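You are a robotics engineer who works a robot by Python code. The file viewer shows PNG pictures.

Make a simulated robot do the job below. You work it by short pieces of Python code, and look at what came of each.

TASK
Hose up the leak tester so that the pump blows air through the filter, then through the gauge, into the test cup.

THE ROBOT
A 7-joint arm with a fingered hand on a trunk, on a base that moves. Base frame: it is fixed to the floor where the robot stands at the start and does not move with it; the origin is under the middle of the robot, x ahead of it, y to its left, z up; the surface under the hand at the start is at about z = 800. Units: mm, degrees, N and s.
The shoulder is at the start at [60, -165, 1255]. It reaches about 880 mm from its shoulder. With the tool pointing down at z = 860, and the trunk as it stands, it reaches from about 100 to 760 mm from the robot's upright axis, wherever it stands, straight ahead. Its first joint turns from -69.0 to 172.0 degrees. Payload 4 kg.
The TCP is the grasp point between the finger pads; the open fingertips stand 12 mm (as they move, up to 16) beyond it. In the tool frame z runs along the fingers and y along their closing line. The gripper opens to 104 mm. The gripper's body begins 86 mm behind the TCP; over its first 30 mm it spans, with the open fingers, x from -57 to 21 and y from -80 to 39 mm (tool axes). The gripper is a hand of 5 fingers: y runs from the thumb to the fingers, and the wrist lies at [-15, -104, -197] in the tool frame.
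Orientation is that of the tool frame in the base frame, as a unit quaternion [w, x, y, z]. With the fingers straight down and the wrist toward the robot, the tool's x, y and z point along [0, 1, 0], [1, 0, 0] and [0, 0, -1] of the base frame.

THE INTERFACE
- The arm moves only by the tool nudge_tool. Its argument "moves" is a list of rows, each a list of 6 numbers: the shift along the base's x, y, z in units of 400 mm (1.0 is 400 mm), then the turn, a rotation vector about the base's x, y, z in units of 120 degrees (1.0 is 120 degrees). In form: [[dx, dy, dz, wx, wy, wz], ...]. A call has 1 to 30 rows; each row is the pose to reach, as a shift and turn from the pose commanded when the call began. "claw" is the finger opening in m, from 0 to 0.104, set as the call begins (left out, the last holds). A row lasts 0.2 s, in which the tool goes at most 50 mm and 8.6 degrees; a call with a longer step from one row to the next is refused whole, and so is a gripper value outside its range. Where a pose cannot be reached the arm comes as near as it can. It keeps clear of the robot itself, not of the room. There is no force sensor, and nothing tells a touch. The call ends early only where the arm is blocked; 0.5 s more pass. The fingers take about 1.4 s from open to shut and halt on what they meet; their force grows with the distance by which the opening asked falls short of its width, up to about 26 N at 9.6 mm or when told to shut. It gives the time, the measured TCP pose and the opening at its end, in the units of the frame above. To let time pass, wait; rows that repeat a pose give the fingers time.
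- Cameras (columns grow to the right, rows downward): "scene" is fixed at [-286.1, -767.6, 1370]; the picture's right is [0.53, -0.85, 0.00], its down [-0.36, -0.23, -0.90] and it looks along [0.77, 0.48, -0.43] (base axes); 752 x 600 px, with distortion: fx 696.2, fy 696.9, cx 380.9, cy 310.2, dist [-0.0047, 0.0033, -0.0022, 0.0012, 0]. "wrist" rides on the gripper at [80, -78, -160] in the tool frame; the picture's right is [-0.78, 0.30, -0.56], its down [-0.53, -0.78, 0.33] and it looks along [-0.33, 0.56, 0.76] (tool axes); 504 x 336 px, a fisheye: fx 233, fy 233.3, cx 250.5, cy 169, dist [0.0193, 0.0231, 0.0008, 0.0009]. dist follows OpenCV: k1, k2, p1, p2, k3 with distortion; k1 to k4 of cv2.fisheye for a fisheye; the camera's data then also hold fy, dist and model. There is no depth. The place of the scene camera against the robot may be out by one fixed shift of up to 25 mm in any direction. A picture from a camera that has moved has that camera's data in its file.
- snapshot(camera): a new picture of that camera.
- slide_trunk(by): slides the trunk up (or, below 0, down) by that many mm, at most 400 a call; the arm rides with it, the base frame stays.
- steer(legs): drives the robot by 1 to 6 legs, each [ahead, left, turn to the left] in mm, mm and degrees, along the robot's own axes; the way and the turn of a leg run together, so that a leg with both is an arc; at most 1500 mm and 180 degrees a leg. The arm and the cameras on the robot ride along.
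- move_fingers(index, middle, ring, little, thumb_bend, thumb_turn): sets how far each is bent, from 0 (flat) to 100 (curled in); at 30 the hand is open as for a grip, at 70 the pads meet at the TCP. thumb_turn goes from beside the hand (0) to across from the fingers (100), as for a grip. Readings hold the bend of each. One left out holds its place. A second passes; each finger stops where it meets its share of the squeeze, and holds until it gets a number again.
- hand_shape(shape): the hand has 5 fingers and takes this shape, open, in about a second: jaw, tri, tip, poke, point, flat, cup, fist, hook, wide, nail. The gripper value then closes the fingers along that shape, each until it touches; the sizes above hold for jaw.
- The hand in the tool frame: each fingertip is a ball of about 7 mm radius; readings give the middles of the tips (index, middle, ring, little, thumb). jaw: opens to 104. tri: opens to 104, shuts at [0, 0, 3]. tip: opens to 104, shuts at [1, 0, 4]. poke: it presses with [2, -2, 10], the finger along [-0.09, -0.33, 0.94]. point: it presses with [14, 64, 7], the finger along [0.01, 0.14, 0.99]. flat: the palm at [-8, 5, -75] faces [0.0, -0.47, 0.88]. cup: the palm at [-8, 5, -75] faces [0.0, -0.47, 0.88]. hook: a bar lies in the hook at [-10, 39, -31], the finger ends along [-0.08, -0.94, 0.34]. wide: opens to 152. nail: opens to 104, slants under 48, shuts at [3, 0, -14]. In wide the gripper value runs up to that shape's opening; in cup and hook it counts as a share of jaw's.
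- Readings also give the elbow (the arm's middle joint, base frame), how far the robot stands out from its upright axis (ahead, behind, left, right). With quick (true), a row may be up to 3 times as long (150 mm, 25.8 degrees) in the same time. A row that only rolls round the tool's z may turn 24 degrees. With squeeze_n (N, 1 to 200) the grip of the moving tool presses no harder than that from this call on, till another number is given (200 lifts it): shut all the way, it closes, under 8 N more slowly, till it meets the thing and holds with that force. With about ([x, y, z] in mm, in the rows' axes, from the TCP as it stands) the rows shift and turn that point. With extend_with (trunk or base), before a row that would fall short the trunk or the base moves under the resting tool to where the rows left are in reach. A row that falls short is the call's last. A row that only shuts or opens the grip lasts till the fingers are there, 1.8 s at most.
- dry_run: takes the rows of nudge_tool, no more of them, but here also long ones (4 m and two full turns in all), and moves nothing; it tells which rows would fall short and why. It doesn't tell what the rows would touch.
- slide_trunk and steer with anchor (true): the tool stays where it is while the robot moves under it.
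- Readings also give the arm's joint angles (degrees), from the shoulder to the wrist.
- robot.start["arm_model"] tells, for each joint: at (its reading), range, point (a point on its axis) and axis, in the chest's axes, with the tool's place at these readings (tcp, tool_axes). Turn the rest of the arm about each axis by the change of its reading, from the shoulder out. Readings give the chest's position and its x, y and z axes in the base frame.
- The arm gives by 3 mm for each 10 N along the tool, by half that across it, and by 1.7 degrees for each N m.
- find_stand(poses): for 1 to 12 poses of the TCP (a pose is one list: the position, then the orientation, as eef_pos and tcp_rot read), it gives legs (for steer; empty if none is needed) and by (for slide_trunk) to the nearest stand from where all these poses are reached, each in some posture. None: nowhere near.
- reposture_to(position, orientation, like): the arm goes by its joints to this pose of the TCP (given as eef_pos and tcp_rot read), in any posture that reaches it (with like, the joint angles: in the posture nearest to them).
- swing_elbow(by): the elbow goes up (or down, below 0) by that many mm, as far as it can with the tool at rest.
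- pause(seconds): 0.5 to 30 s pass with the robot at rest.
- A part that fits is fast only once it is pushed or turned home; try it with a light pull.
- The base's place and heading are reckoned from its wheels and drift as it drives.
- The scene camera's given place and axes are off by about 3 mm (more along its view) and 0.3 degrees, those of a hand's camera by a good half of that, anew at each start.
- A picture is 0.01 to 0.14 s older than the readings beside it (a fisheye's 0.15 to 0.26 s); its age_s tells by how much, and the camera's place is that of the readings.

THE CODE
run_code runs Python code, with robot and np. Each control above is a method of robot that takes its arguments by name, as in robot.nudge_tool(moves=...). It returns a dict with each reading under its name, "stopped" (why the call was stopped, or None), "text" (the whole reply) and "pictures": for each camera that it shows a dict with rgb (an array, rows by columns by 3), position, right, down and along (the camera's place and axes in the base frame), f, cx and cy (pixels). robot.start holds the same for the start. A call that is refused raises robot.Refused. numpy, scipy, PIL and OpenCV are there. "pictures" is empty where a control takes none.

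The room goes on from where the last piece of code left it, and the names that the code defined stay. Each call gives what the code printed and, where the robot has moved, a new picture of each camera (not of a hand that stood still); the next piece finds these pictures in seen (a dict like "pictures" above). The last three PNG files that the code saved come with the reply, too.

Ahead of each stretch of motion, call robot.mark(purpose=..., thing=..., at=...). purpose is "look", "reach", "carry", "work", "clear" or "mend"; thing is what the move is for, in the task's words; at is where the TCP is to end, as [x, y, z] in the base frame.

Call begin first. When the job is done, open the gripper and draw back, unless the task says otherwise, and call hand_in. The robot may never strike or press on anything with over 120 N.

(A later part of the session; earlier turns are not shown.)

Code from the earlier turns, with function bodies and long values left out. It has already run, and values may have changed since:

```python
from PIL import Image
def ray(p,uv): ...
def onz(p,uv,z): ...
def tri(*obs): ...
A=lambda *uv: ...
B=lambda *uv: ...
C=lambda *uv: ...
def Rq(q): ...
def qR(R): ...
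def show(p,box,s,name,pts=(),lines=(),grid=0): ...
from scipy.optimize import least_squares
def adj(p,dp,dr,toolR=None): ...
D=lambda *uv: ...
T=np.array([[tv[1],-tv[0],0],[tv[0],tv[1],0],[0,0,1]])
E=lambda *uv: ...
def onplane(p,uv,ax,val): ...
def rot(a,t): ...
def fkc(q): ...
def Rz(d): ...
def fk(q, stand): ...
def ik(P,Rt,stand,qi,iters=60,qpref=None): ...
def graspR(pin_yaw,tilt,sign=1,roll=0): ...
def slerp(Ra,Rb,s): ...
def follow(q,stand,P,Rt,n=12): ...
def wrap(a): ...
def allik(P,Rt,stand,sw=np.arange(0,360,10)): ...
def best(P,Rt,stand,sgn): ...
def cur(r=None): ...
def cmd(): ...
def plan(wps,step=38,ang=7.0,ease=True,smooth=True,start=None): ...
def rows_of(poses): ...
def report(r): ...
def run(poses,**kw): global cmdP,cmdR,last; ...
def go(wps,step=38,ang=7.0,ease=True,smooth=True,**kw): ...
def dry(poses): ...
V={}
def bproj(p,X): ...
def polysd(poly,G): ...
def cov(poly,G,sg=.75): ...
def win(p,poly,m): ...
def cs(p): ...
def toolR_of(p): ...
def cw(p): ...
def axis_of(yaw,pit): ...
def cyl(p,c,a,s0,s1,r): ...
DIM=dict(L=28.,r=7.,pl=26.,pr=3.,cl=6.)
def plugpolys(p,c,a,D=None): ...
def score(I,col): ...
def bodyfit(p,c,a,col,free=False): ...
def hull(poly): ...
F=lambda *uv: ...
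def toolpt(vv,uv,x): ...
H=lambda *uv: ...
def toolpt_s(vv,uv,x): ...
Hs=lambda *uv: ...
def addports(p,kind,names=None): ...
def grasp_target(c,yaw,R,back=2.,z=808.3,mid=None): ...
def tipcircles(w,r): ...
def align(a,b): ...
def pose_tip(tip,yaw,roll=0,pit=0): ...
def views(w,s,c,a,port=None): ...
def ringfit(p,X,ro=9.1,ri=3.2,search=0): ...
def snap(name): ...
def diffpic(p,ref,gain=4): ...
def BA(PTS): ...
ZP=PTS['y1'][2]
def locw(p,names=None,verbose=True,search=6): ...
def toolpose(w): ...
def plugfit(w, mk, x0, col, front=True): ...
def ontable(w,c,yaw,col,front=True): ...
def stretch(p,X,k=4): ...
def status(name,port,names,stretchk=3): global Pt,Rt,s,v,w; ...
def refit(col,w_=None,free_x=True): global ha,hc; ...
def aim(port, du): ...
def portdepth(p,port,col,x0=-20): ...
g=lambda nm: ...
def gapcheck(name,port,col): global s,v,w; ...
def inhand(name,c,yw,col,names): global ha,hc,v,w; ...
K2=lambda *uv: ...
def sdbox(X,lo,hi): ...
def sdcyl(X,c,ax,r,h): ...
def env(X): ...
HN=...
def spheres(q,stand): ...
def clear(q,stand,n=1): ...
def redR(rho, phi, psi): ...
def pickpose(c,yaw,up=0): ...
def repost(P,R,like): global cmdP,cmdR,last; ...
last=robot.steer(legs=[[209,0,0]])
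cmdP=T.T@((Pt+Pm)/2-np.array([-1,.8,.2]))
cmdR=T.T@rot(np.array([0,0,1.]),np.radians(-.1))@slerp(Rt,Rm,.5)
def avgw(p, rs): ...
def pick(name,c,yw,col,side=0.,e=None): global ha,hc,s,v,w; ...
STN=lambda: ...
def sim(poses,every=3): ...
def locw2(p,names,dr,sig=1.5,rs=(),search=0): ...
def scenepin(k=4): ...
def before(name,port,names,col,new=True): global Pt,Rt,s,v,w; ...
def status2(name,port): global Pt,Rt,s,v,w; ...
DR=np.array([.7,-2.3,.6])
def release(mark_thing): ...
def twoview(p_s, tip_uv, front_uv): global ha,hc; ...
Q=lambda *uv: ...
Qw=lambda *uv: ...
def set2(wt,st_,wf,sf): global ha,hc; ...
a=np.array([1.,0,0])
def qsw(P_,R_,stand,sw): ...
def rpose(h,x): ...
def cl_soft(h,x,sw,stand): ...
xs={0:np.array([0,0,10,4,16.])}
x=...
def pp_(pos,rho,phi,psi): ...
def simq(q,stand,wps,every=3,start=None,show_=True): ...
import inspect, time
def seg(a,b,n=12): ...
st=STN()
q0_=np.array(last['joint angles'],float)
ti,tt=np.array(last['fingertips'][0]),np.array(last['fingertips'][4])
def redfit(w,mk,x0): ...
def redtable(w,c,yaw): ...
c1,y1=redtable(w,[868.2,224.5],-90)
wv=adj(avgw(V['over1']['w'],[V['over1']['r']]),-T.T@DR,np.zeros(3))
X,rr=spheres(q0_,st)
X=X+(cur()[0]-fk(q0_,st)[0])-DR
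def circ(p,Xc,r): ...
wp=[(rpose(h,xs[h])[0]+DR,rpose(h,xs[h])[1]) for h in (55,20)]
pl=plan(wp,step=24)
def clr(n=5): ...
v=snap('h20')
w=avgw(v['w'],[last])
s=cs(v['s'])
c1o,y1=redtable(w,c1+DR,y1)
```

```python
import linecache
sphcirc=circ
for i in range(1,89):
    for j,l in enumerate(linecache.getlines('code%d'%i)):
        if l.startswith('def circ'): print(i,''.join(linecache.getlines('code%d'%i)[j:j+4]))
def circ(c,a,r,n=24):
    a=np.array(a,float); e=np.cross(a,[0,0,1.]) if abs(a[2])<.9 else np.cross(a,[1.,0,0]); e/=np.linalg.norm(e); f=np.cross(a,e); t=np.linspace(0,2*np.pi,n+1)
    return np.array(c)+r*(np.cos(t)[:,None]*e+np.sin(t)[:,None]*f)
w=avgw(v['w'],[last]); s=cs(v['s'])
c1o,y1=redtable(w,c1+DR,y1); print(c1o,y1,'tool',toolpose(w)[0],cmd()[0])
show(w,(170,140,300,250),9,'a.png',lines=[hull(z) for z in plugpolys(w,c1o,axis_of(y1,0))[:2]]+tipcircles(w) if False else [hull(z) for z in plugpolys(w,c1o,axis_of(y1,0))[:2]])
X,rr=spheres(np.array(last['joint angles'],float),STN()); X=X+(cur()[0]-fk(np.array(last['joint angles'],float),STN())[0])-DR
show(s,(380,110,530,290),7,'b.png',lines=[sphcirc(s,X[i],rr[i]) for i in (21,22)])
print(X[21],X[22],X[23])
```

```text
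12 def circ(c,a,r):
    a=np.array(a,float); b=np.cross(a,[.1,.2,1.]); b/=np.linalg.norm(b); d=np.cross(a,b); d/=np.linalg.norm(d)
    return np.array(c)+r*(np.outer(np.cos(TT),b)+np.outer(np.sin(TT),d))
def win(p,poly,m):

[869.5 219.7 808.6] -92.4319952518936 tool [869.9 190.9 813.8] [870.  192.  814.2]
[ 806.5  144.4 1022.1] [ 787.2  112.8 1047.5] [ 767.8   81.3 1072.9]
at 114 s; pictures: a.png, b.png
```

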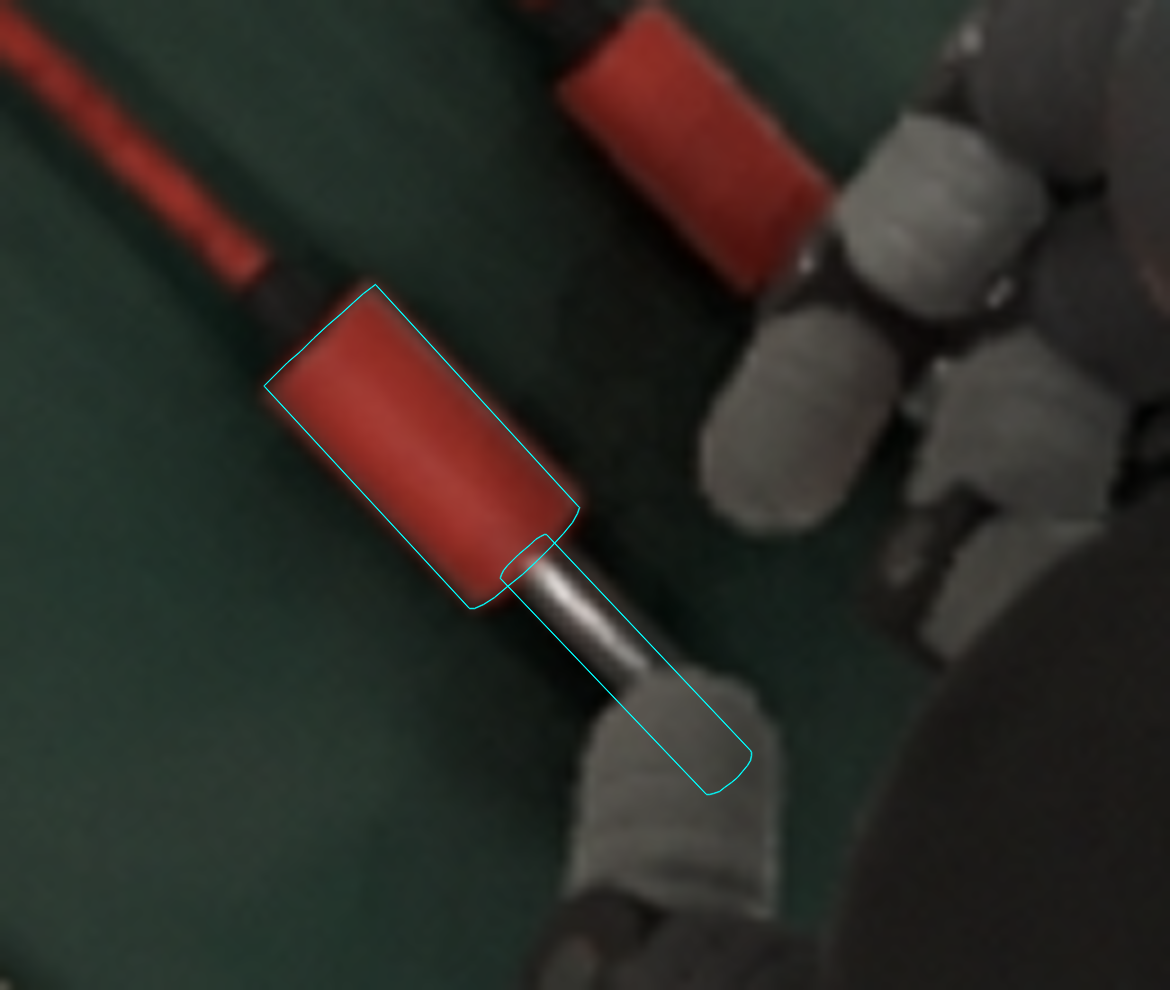

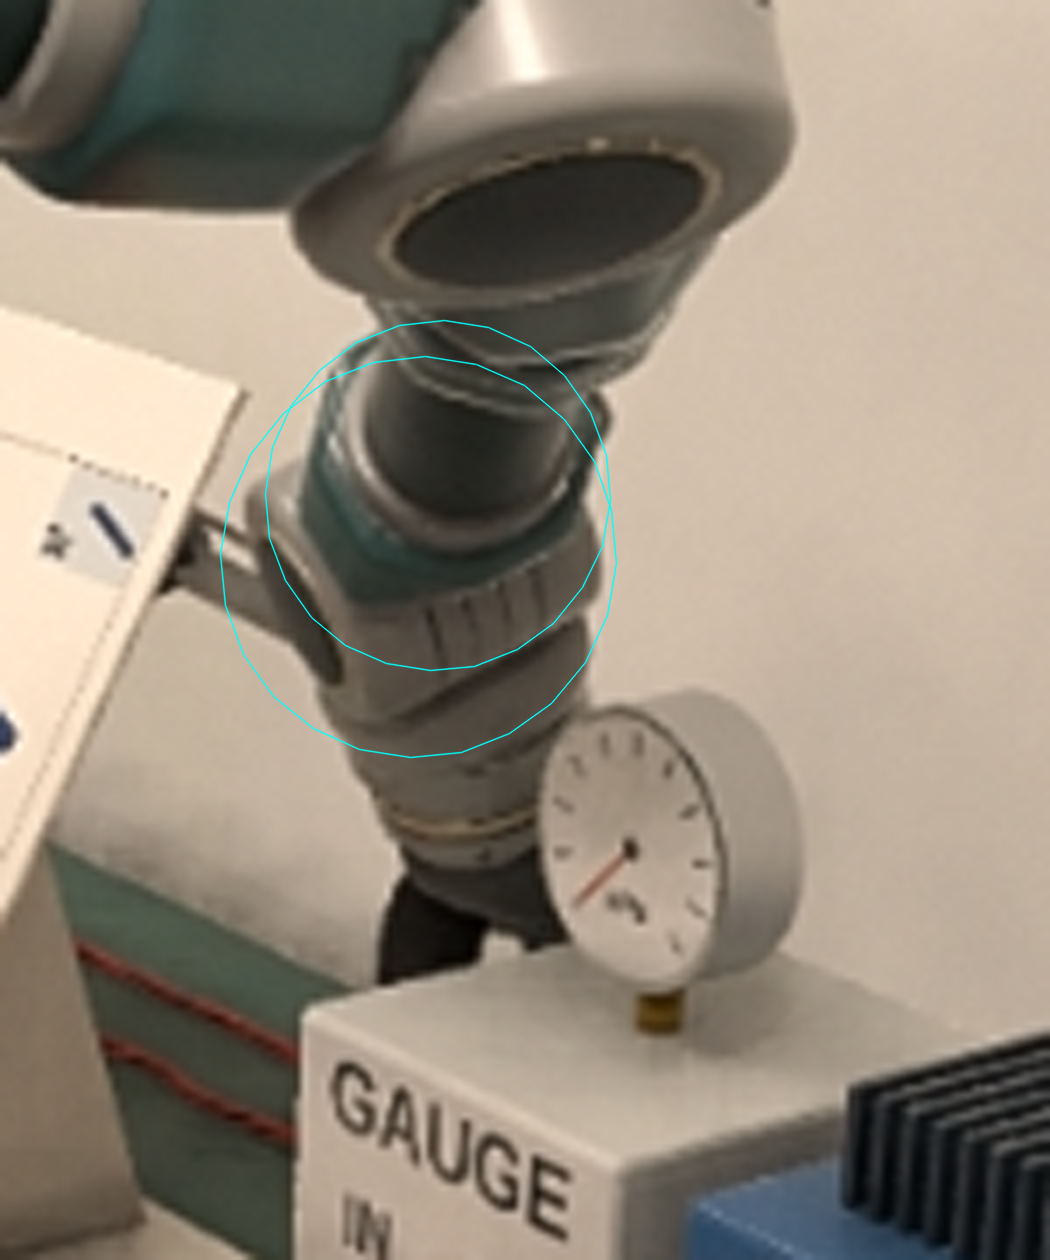

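```python
Pg,Rg=pp_((869.7,193.7,808.7),8,4,15)
print(Pg+Rg@np.array(last['fingertips'][0]),Pg+Rg@np.array(last['fingertips'][4]))
r1_=go([(Pg,Rg)],step=9); print(clr())
r2_=run([cmd()],claw=0.0,squeeze_n=5)
v=snap('cr1'); w=avgw(v['w'],[r1_,r2_]); s=cs(v['s'])
Pt,Rt=toolpose(w)
show(w,(170,140,300,250),9,'a.png',lines=[hull(z) for z in plugpolys(w,c1o,axis_of(-90,0))[:2]])
show(s,(380,110,530,290),7,'b.png')
```

```text
[886.3 198.5 806. ] [856.  189.5 812.3]
t 115.5 stopped None P [869.4 191.2 795. ] err [ 0.2 -0.3  0.7] rot err [ 0.2  0.1 -0. ] gap 17.4
  q [80.6, 31.8, -120.9, 66.3, 65.5, -34.0, 69.1] elbow [ 647.6  -67.2 1190.2] tips [3.3, 15.4, -14.1] [2.6, -15.7, -15.8] base [208.4, -1.9, -0.2] 1249.9
[(9, 'sign', 'wrist'), (13, 'dial', 'fa1'), (19, 'gauge', 'cuff1'), (21, 'strut', 'cam'), (33, 'wall', 'iPIP')]
t 116.8 stopped None P [868.7 190.3 794.3] err [-0.5 -1.2 -0. ] rot err [ 0.2  0.2 -0. ] gap 3.8
  q [80.5, 31.7, -120.9, 66.3, 65.5, -34.1, 69.0] elbow [ 647.6  -67.2 1190.2] tips [3.9, 6.6, -14.6] [2.5, -11.0, -16.4] base [208.4, -1.9, -0.2] 1249.8
at 117 s; pictures: scene, wrist, a.png, b.png
```

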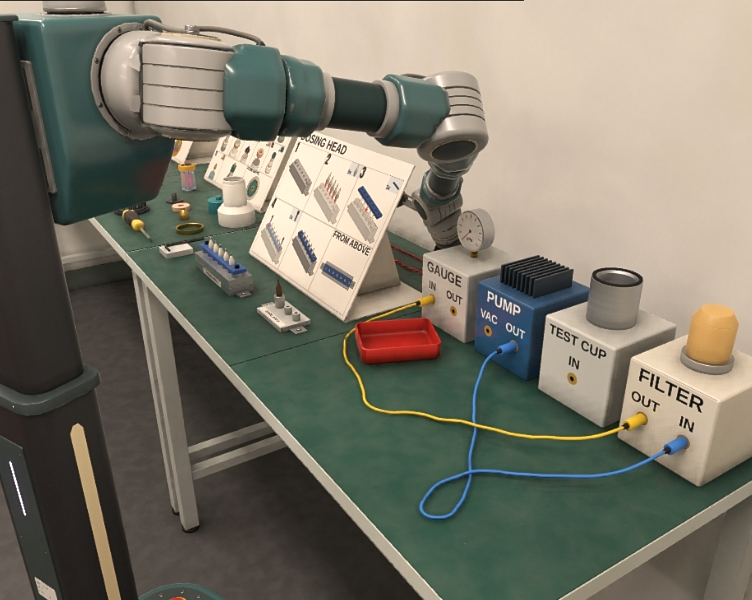

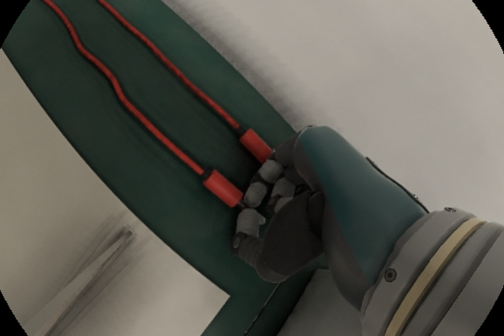

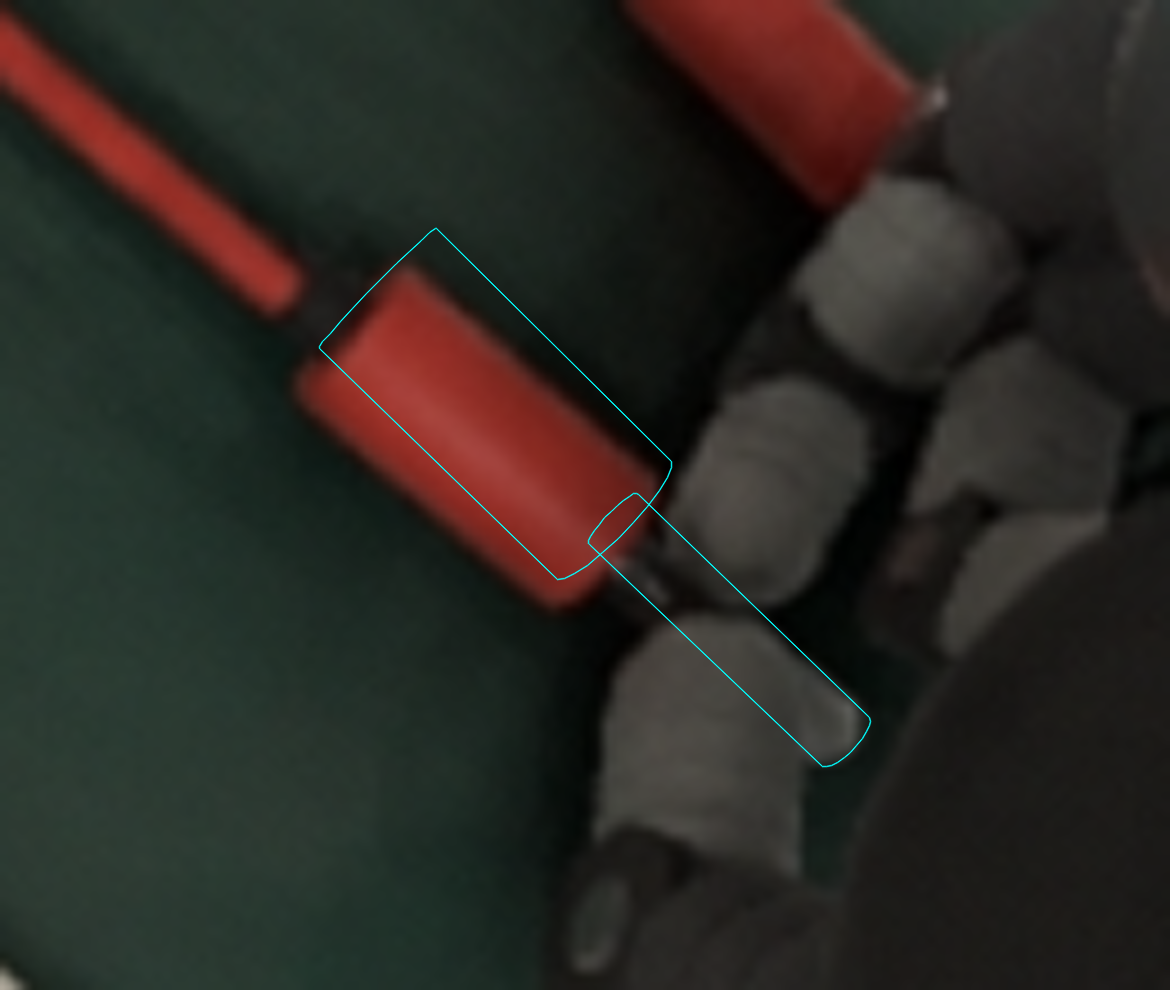

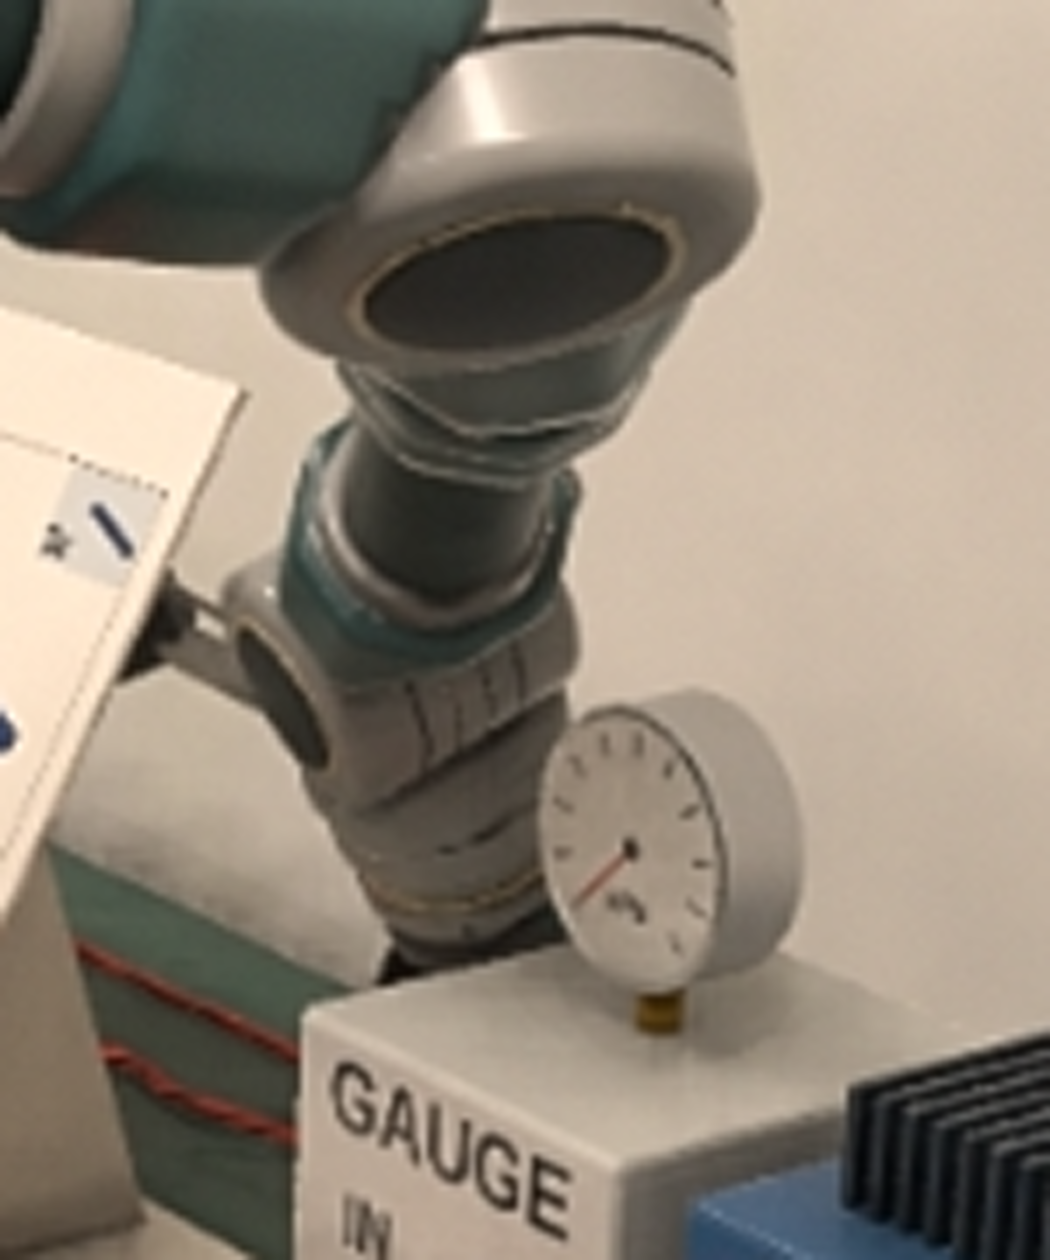

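```python
robot.mark(purpose="carry",thing="red hose",at=list(map(float,T.T@np.array([450,-110,800.]))))
P,R=cmd()
rows=[(P+[0,0,7],R),(P+[0,0,15],R)]
rows+=plan([(rpose(55,xs[55])[0]+DR,rpose(55,xs[55])[1])],step=14,start=rows[-1],ease=False)
q=sim(rows,1)
run(rows); print(clr())
v=snap('lr1'); w=avgw(v['w'],[last]); s=cs(v['s'])
show(w,(170,140,300,250),9,'a.png')
```

```text
0 [869. 192. 801.] [  81.   32. -121.   65.   68.  -34.   67.] 0.0 [(8, 'sign', 'wrist'), (15, 'dial', 'fa1')]
1 [869. 192. 809.] [  82.   32. -121.   67.   68.  -35.   67.] 0.0 [(4, 'sign', 'wrist'), (20, 'gauge', 'cuff1')]
2 [868. 191. 823.] [  83.   33. -120.   67.   74.  -35.   60.] 0.0 [(6, 'sign', 'wrist'), (22, 'gauge', 'palm4')]
3 [867. 190. 836.] [  84.   34. -118.   67.   81.  -37.   53.] 0.0 [(8, 'sign', 'wrist'), (26, 'gauge', 'palm4')]
4 [865. 189. 849.] [  84.   35. -116.   66.   86.  -39.   47.] 0.0 [(15, 'sign', 'wrist'), (28, 'wall', 'k3')]
t 118.4 stopped None P [864.7 188.3 848.4] err [-0.4 -1.1 -0.9] rot err [-0.1  0.1 -0. ] gap 1.6
  q [84.6, 35.9, -115.8, 68.3, 83.3, -39.9, 49.5] elbow [ 648.1  -93.4 1214.9] tips [3.9, 6.6, -14.6] [3.2, -10.9, -14.9] base [208.4, -1.9, -0.2] 1249.8
[(11, 'sign', 'wrist'), (29, 'wall', 'k3'), (33, 'gauge', 'palm4'), (36, 'dial', 'cuff2'), (52, 'strut', 'cam')]
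at 118 s; pictures: scene, wrist, a.png
```

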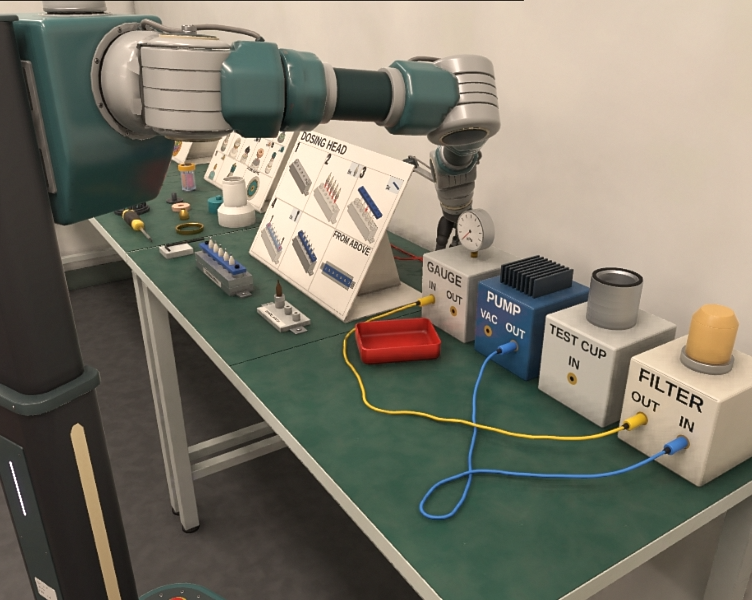

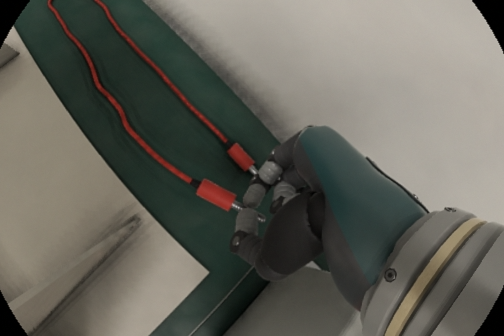

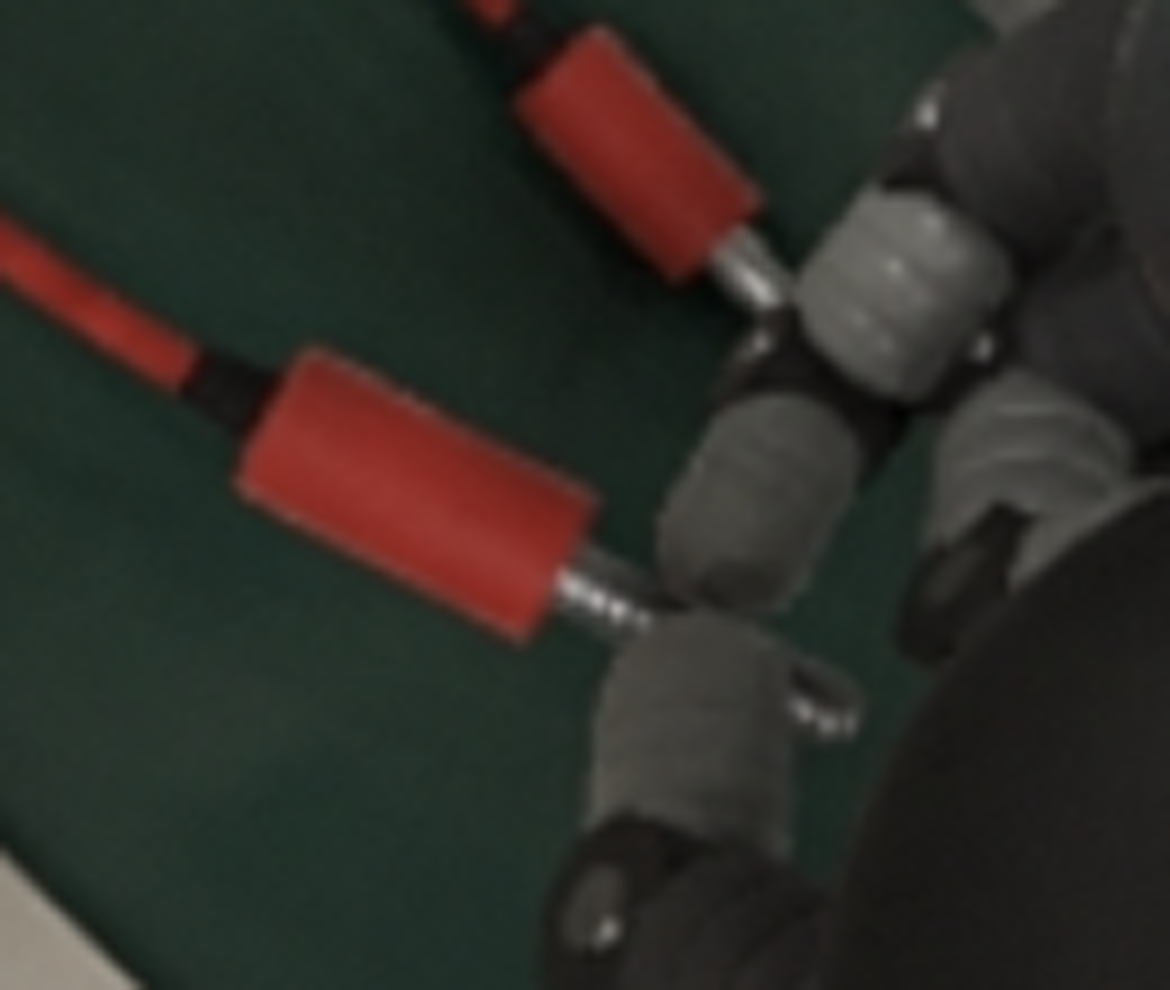

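```python
def px(x,y,box=(170,140),sc=9): return (box[0]+(x+.5)/sc-.5,box[1]+(y+.5)/sc-.5)
Pt,Rt=toolpose(w)
def redfit5(w,c0,yaw,pit,iters=(5,3,3)):
    x=np.r_[c0,yaw,pit]
    for m in iters:
        c,a=x[:3],axis_of(x[3],x[4]); h=14
        G2,I2=win(w,cyl(w,c,a,-h,h,7),m); s2=(I2[:,0].astype(float)-I2[:,1]); lo,hi=np.percentile(s2,[15,70]); s2=np.clip((s2-lo)/(hi-lo),0,1)
        f=lambda x:cov(plugpolys(w,x[:3],axis_of(x[3],x[4]))[0],G2,.9)-s2
        so=least_squares(f,x,loss='soft_l1',f_scale=.2); x=so.x
    return x,so.cost
c0=onz(w,px(415,490),855.); print(c0)
for pit in (0,20,40):
    x,cst=redfit5(w,c0,-78,pit); a=axis_of(x[3],x[4]); print(x,round(cst,2),'in hand',Rt.T@(x[:3]-Pt),(Rt.T@a).round(2).tolist(),'tip px',bproj(w,x[:3]+a*44),px(850,705))
    hh=Rt.T@(x[:3]-Pt); aa=Rt.T@a; t_=(np.array([3.5,-2.1,-14.7])-hh)@aa; print('   closest to pinch: s',round(t_,1),hh+aa*t_)
show(w,(170,140,300,250),9,'a.png',lines=[hull(z) for z in plugpolys(w,x[:3],a)[:2]]+[sphcirc(w,Pt+Rt@np.array(last['fingertips'][i]),7) for i in (0,4)])
print(last['text'])
```

```text
[ 869.1 -158.3  855. ]
Traceback (most recent call last):
  File "code95", line 14, in <module>
    x,cst=redfit5(w,c0,-78,pit); a=axis_of(x[3],x[4]); print(x,round(cst,2),'in hand',Rt.T@(x[:3]-Pt),(Rt.T@a).round(2).tolist(),'tip px',bproj(w,x[:3]+a*44),px(850,705))
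          ~~~~~~~^^^^^^^^^^^^^^
  File "code95", line 8, in redfit5
    G2,I2=win(w,cyl(w,c,a,-h,h,7),m); s2=(I2[:,0].astype(float)-I2[:,1]); lo,hi=np.percentile(s2,[15,70]); s2=np.clip((s2-lo)/(hi-lo),0,1)
                                                                                ~~~~~~~~~~~~~^^^^^^^^^^^^
IndexError: index -1 is out of bounds for axis 0 with size 0
at 118 s; pictures: none, as the robot has not moved
```

```python
c0=T@onz(w,px(415,490),855.); print(c0)
for pit in (0,20,40):
    x,cst=redfit5(w,c0,-78,pit); a=axis_of(x[3],x[4]); print(x,round(cst,2),'in hand',Rt.T@(x[:3]-Pt),(Rt.T@a).round(2).tolist(),'tip px',bproj(w,x[:3]+a*44),px(850,705))
    hh=Rt.T@(x[:3]-Pt); aa=Rt.T@a; t_=(np.array([3.5,-2.1,-14.7])-hh)@aa; print('   closest to pinch: s',round(t_,1),hh+aa*t_)
show(w,(170,140,300,250),9,'a.png',lines=[hull(z) for z in plugpolys(w,x[:3],a)[:2]]+[sphcirc(w,Pt+Rt@np.array(last['fingertips'][i]),7) for i in (0,4)])
print(last['text'])
for k in ('cb2b','cy2','at3','home3','col2','col3'):
    r=V[k]['r']; print(k,r['finger_gap'],r['fingertips'][0],r['fingertips'][4])
```

```text
[856.4 217.  855. ]
[857.7 216.3 847.4 -70.2  -5.7] 1.56 in hand [27.1  2.5  4.1] [-1.0, 0.04, -0.05] tip px [258.5 217. ] (264.0, 217.88888888888889)
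   closest to pinch: s 24.2 [2.9 3.4 3. ]
[857.8 216.  847.7 -75.6  22.5] 1.41 in hand [26.8  2.4  3.8] [-0.86, -0.16, -0.48] tip px [264.2 219.6] (264.0, 217.88888888888889)
   closest to pinch: s 29.7 [  1.2  -2.5 -10.3]
[857.8 216.  847.4 -75.7  22.6] 1.39 in hand [26.7  2.5  4.1] [-0.86, -0.17, -0.48] tip px [264.1 219.6] (264.0, 217.88888888888889)
   closest to pinch: s 29.8 [  1.1  -2.4 -10.2]
t: 118.4
eef_pos: [864.8, -187.8, 848.4]
tcp_rot: [-0.137, 0.739, 0.659, -0.032]
finger_gap: 1.6
shape: nail
bend: [76.0, 100.0, 100.0, 100.0, 50.0, 100.0]
fingertips: [[3.9, 6.6, -14.6], [-7.7, -1.7, -57.1], [-24.6, -4.5, -64.4], [-37.3, -6.8, -69.2], [3.2, -10.9, -14.9]]
joint angles: [84.6, 35.9, -115.8, 68.3, 83.3, -39.9, 49.5]
elbow: [550.8, -354.1, 1214.9]
joints allow a turn about the tool's z of: [80.0, -70.0]
trunk travel left (down, up): [-742.0, 168.0]
robot x, y, heading: [208.4, -1.9, -0.2]
stands out: [717.0, 240.0, 240.0, 430.0]
chest position: [212.1, -3.2, 1249.8]
chest axes: [[1.0, -0.0017, -0.0033], [0.0017, 1.0, 0.0027], [0.0033, -0.0027, 1.0]]
cb2b 8.7 [3.7, 9.7, -14.2] [2.6, -13.6, -15.1]
cy2 10.7 [3.0, 10.3, -14.5] [3.0, -15.8, -15.0]
at3 8.6 [4.6, 10.7, -12.9] [3.3, -13.2, -15.9]
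home3 7.8 [3.6, 8.7, -14.1] [1.2, -11.2, -15.7]
col2 0.0 [4.1, 4.1, -14.1] [1.7, -9.8, -16.4]
col3 0.0 [4.1, 4.1, -14.1] [1.7, -9.8, -16.4]
at 118 s; pictures: a.png
```

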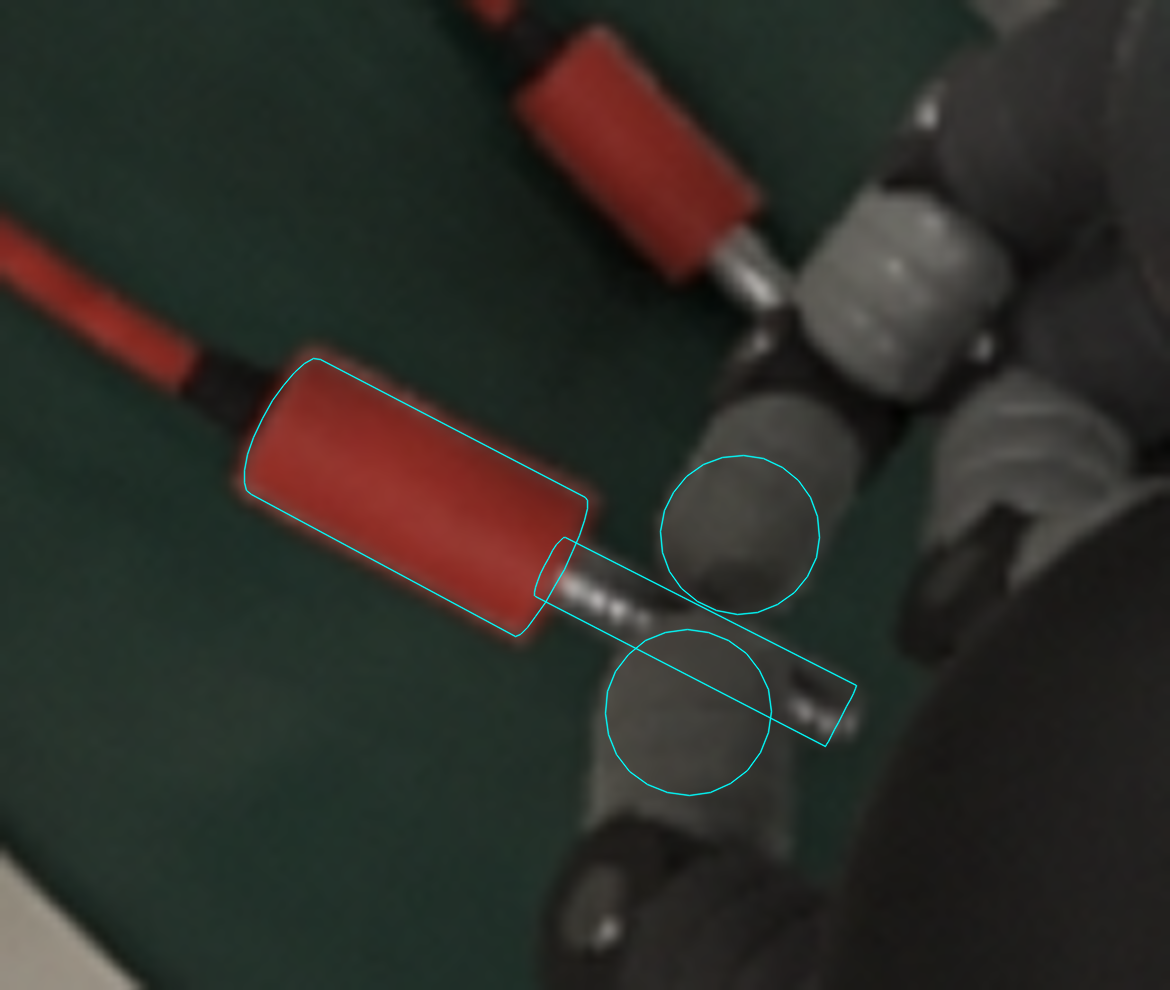

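```python
time.sleep(2.2)
r_=robot.snapshot(camera='wrist'); print({k:r_[k] for k in r_ if k not in('pictures','text')})
w2=cw(r_['pictures']['wrist'])
show(w2,(170,140,300,250),9,'a.png',lines=[hull(z) for z in plugpolys(w,x[:3],a)[:2]])
```

```text
{'stopped': None, 'taken': ''}
at 118 s; pictures: a.png
```

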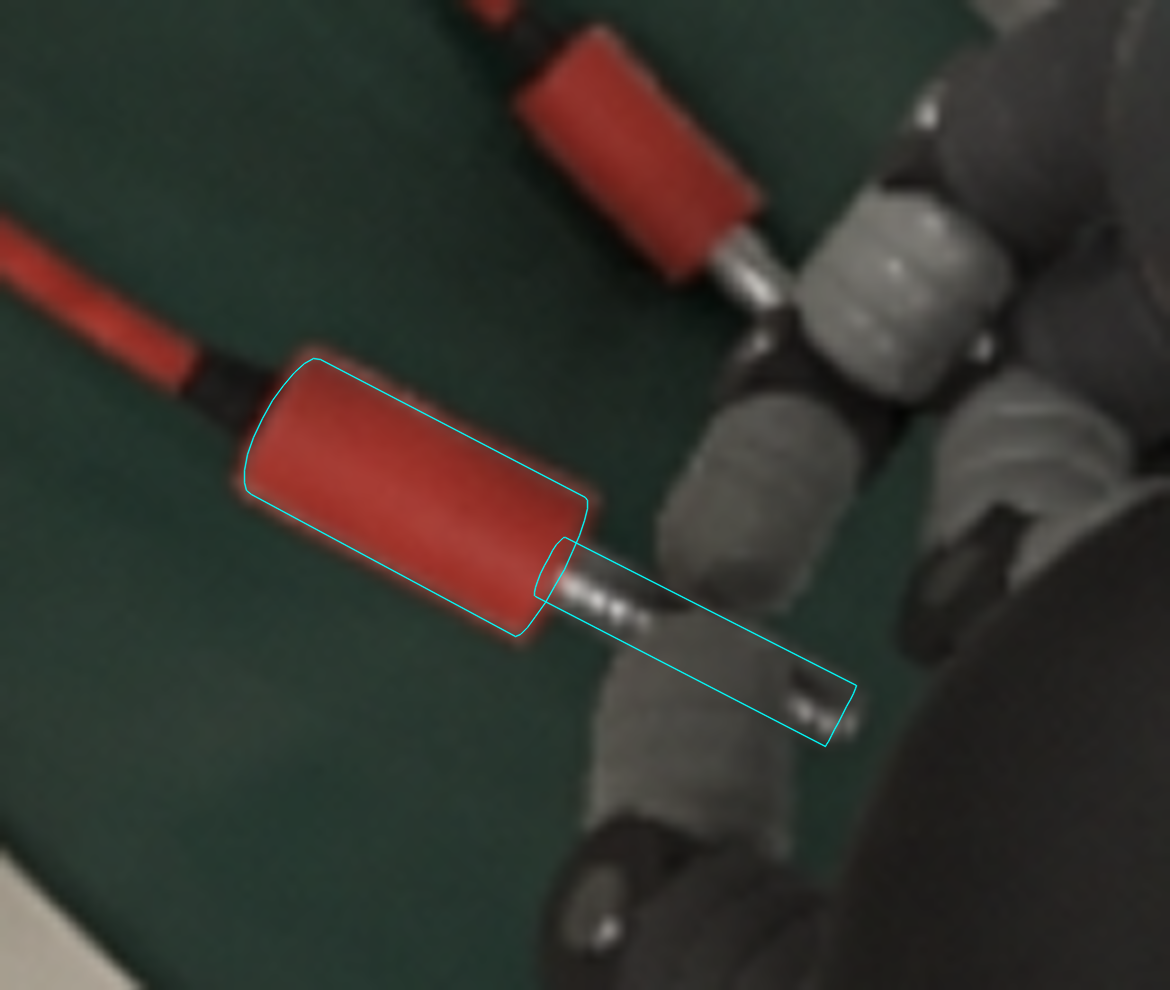

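```python
st=STN(); q0_=np.array(last['joint angles'],float)
W1=[(rpose(130,xs[130])[0]+DR,rpose(130,xs[130])[1]),pp_((866,192,1090),15,8,21),pp_((880,195,1330),5,-20,35)]
qa=simq(q0_,st,W1,2)
print('--')
qb=simq(qa,st,[pp_((895,190,1480),2,-48,48),pp_((898,185,1610),0,-66,58)],2)
st2=(*st[:3],st[3]+160)
for tgt in [(880,150,1830),(860,140,1840),(840,130,1850),(800,110,1850)]:
    for ph,ps in ((-70,58),(-80,58),(-75,45)):
        P_,R_=pp_(tgt,0,ph,ps); q,wr=follow(qb,st2,P_,R_,8); print(tgt,ph,ps,q.round(),round(wr,1))
```

```text
0 [860. 190. 873.] [  86.   37. -115.   69.   86.  -42.   47.] 0.0 el [ 645.  -94. 1226.] 16.0 ('sign', 'cam')
2 [862. 189. 953.] [  93.   40. -112.   72.   92.  -51.   42.] 0.0 el [ 642. -111. 1261.] 28.0 ('wall', 'k3')
4 [ 863.  190. 1032.] [ 101.   41. -110.   75.   94.  -58.   41.] 0.0 el [ 638. -119. 1297.] 28.0 ('wall', 'k3')
6 [ 865.  190. 1112.] [ 109.   40. -109.   75.   94.  -66.   38.] 0.0 el [ 631. -115. 1334.] 29.0 ('wall', 'k4')
8 [ 871.  190. 1191.] [ 116.   37. -108.   73.   93.  -73.   31.] 0.0 el [ 622. -100. 1372.] 29.0 ('wall', 'k4')
10 [ 879.  189. 1270.] [ 123.   32. -108.   68.   91.  -78.   21.] 0.0 el [ 610.  -80. 1407.] 29.0 ('wall', 'k4')
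12 [ 884.  189. 1318.] [ 126.   29. -107.   63.   90.  -80.   13.] 0.0 el [ 601.  -66. 1426.] 29.0 ('wall', 'k4')
--
0 [ 888.  188. 1337.] [ 127.   28. -108.   62.   89.  -80.   10.] 0.0 el [ 597.  -61. 1433.] 29.0 ('wall', 'k4')
2 [ 899.  185. 1408.] [ 132.   24. -108.   56.   85.  -80.   -2.] 0.0 el [ 580.  -43. 1458.] 31.0 ('wall', 'lPIP')
4 [ 905.  182. 1482.] [ 135.   20. -109.   51.   81.  -77.  -16.] 0.0 el [ 563.  -29. 1479.] 33.0 ('wall', 'iDIP')
6 [ 910.  179. 1560.] [ 139.   17. -107.   44.   79.  -72.  -29.] 0.0 el [ 547.  -16. 1495.] 35.0 ('wall', 'iDIP')
8 [ 911.  178. 1607.] [ 140.   14. -106.   37.   79.  -69.  -38.] 0.0 el [ 537.   -3. 1503.] 37.0 ('wall', 'iDIP')
(880, 150, 1830) -70 58 [ 143.   12. -105.   27.   81.  -70.  -49.] 0.0
(880, 150, 1830) -80 58 [ 146.   19. -109.   45.   73.  -65.  -41.] 0.0
(880, 150, 1830) -75 45 [ 142.    5. -112.   22.   73.  -72.  -42.] 0.0
(860, 140, 1840) -70 58 [ 146.   14. -105.   33.   80.  -72.  -47.] 0.0
(860, 140, 1840) -80 58 [ 148.   20. -109.   49.   73.  -67.  -41.] 0.0
(860, 140, 1840) -75 45 [ 145.    8. -112.   29.   73.  -75.  -40.] 0.0
(840, 130, 1850) -70 58 [ 149.   16. -105.   37.   81.  -74.  -46.] 0.0
(840, 130, 1850) -80 58 [ 151.   22. -108.   52.   74.  -69.  -41.] 0.0
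(840, 130, 1850) -75 45 [ 148.   11. -112.   34.   73.  -77.  -38.] 0.0
(800, 110, 1850) -70 58 [ 154.   23. -105.   50.   80.  -78.  -40.] 0.0
(800, 110, 1850) -80 58 [ 156.   27. -108.   62.   73.  -73.  -37.] 0.0
(800, 110, 1850) -75 45 [ 154.   17. -112.   50.   72.  -82.  -33.] 0.0
at 118 s; pictures: none, as the robot has not moved
```

```python
W1=[(rpose(130,xs[130])[0]+DR,rpose(130,xs[130])[1]),pp_((865,192,1090),15,5,21),pp_((872,195,1330),4,-26,37)]
pl=plan(W1,step=34,ang=6); q=sim(pl,3)
run(pl); print(clr())
v=snap('up1'); w=avgw(v['w'],[last]); s=cs(v['s'])
Image.fromarray(v['w']['rgb']).resize((1260,840),Image.BICUBIC).save('a.png')
```

```text
0 [864. 189. 867.] [  85.   37. -114.   68.   87.  -41.   45.] 0.0 [(18, 'sign', 'wrist'), (28, 'wall', 'k3')]
3 [861. 189. 962.] [  95.   40. -112.   73.   92.  -52.   42.] 0.0 [(29, 'wall', 'k3'), (55, 'sign', 'thenar')]
6 [ 863.  189. 1058.] [ 104.   40. -110.   75.   94.  -62.   41.] 0.0 [(29, 'wall', 'k3'), (51, 'sign', 'tIP')]
9 [ 866.  189. 1153.] [ 114.   38. -110.   76.   91.  -71.   35.] 0.0 [(33, 'wall', 'k4'), (118, 'sign', 'tIP')]
12 [ 872.  189. 1249.] [ 122.   33. -110.   73.   88.  -77.   24.] 0.0 [(37, 'wall', 'k4'), (204, 'sign', 'tIP')]
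15 [ 878.  188. 1319.] [ 128.   30. -109.   69.   86.  -79.   14.] 0.0 [(42, 'wall', 'k4'), (269, 'sign', 'tIP')]
t 122.7 stopped None P [ 878.4  187.  1319.1] err [ 0.9 -1.   0.6] rot err [-0.   0.2 -0.2] gap 1.5
  q [129.1, 28.8, -110.5, 69.2, 87.4, -79.5, 15.0] elbow [ 596.7  -75.1 1435.6] tips [3.9, 6.6, -14.6] [3.5, -10.3, -15.5] base [208.4, -1.9, -0.2] 1246.8
[(42, 'wall', 'k4'), (269, 'sign', 'tIP'), (324, 'strut', 'iDIP'), (339, 'dial', 'tIP'), (410, 'gauge', 'tIP')]
at 123 s; pictures: scene, wrist, a.png
```

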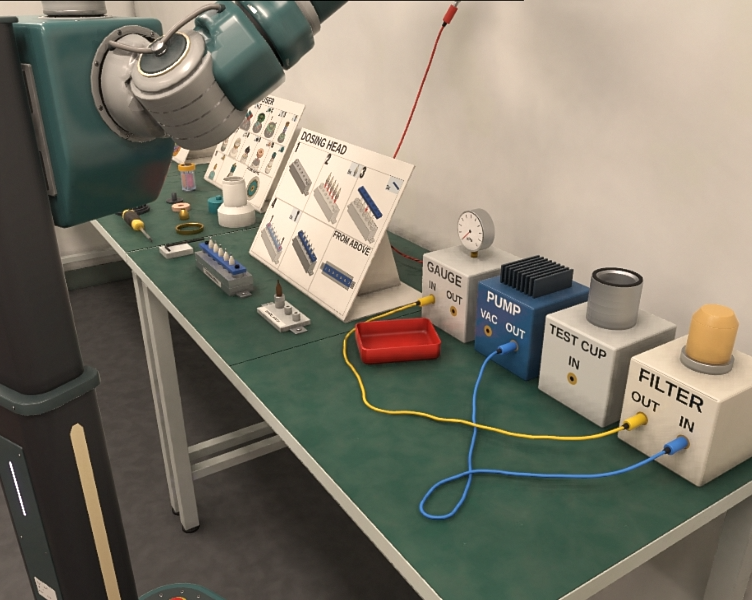

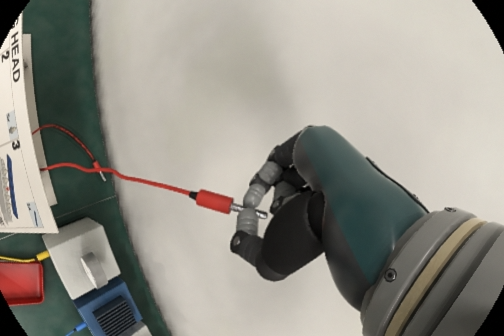

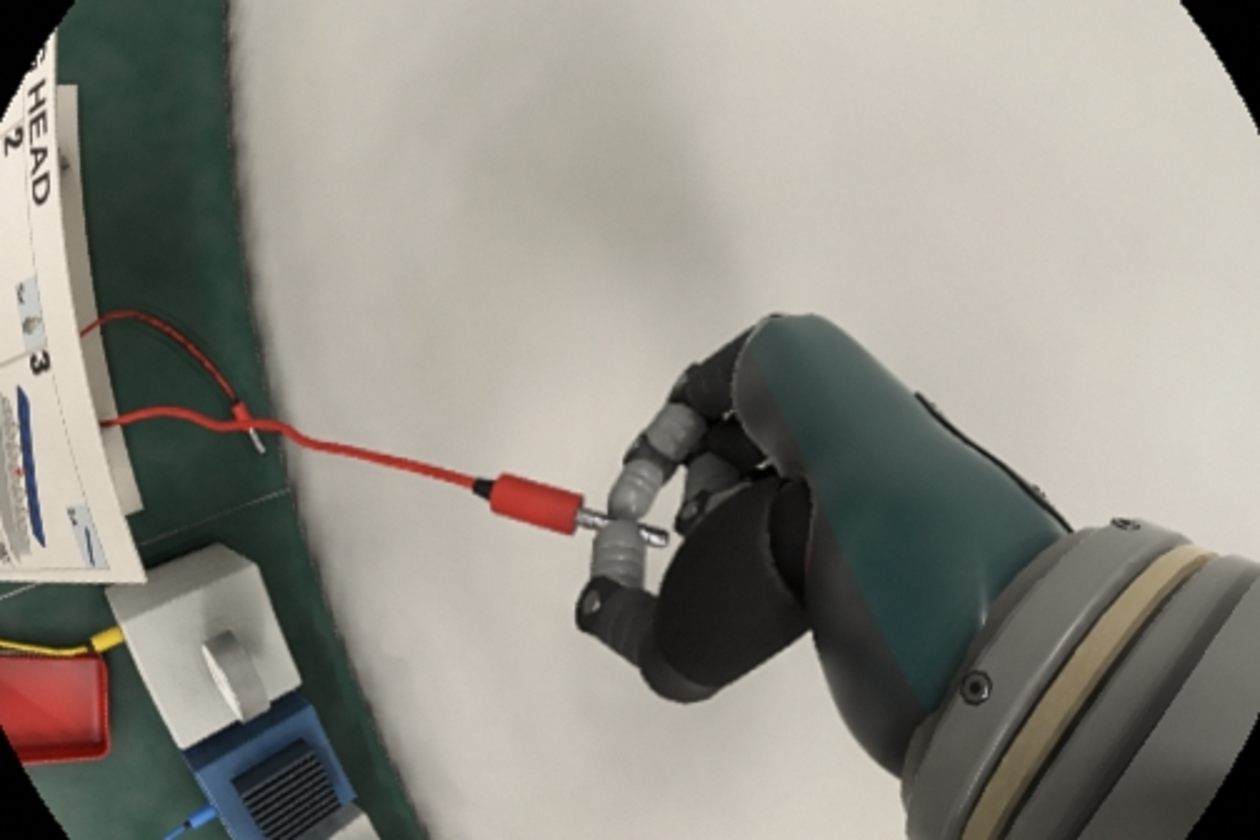

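```python
def wallpt(w,uv):
    o,d=ray(w,uv); o=T@o; d=T@d; return o+d*(964-o[0])/d[0]
print([wallpt(w,uv).round().tolist() for uv in ((480,20),(500,100),(400,5),(300,5),(490,170))])
def sync():
    global cmdP,cmdR
    cmdP=np.array(last['eef_pos'],float); cmdR=Rq(last['tcp_rot'])
c_before=cmd()
last=robot.slide_trunk(by=160); print(last['text'])
sync(); report(last)
v=snap('up2'); w=avgw(v['w'],[last]); s=cs(v['s'])
Image.fromarray(v['w']['rgb']).resize((1260,840),Image.BICUBIC).save('a.png')
```

```text
[[964.0, 327.0, 1525.0], [964.0, 259.0, 1534.0], [964.0, 349.0, 1458.0], [964.0, 373.0, 1364.0], [964.0, 199.0, 1526.0]]
t: 125.1
eef_pos: [878.4, -194.1, 1479.2]
tcp_rot: [0.152, 0.605, 0.763, -0.168]
finger_gap: 1.1
shape: nail
bend: [76.0, 100.0, 100.0, 100.0, 50.0, 100.0]
fingertips: [[3.9, 6.6, -14.6], [-7.7, -1.7, -57.1], [-24.6, -4.5, -64.4], [-37.3, -6.8, -69.2], [1.6, -10.0, -15.0]]
joint angles: [129.0, 28.8, -110.6, 69.2, 87.5, -79.3, 15.1]
elbow: [513.2, -312.2, 1595.9]
trunk travel left (down, up): [-902.0, 8.0]
robot x, y, heading: [208.4, -1.9, -0.2]
stands out: [718.0, 240.0, 240.0, 394.0]
chest position: [213.4, -4.8, 1407.2]
chest axes: [[1.0, -0.0017, -0.0032], [0.0017, 1.0, 0.0024], [0.0032, -0.0025, 1.0]]
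t 125.1 stopped None P [ 879.7  188.2 1479.2] err [0. 0. 0.] rot err [0. 0. 0.] gap 1.1
  q [129.0, 28.8, -110.6, 69.2, 87.5, -79.3, 15.1] elbow [ 596.5  -70.9 1595.9] tips [3.9, 6.6, -14.6] [1.6, -10.0, -15.0] base [208.4, -1.9, -0.2] 1407.2
at 127 s; pictures: scene, wrist, a.png
```

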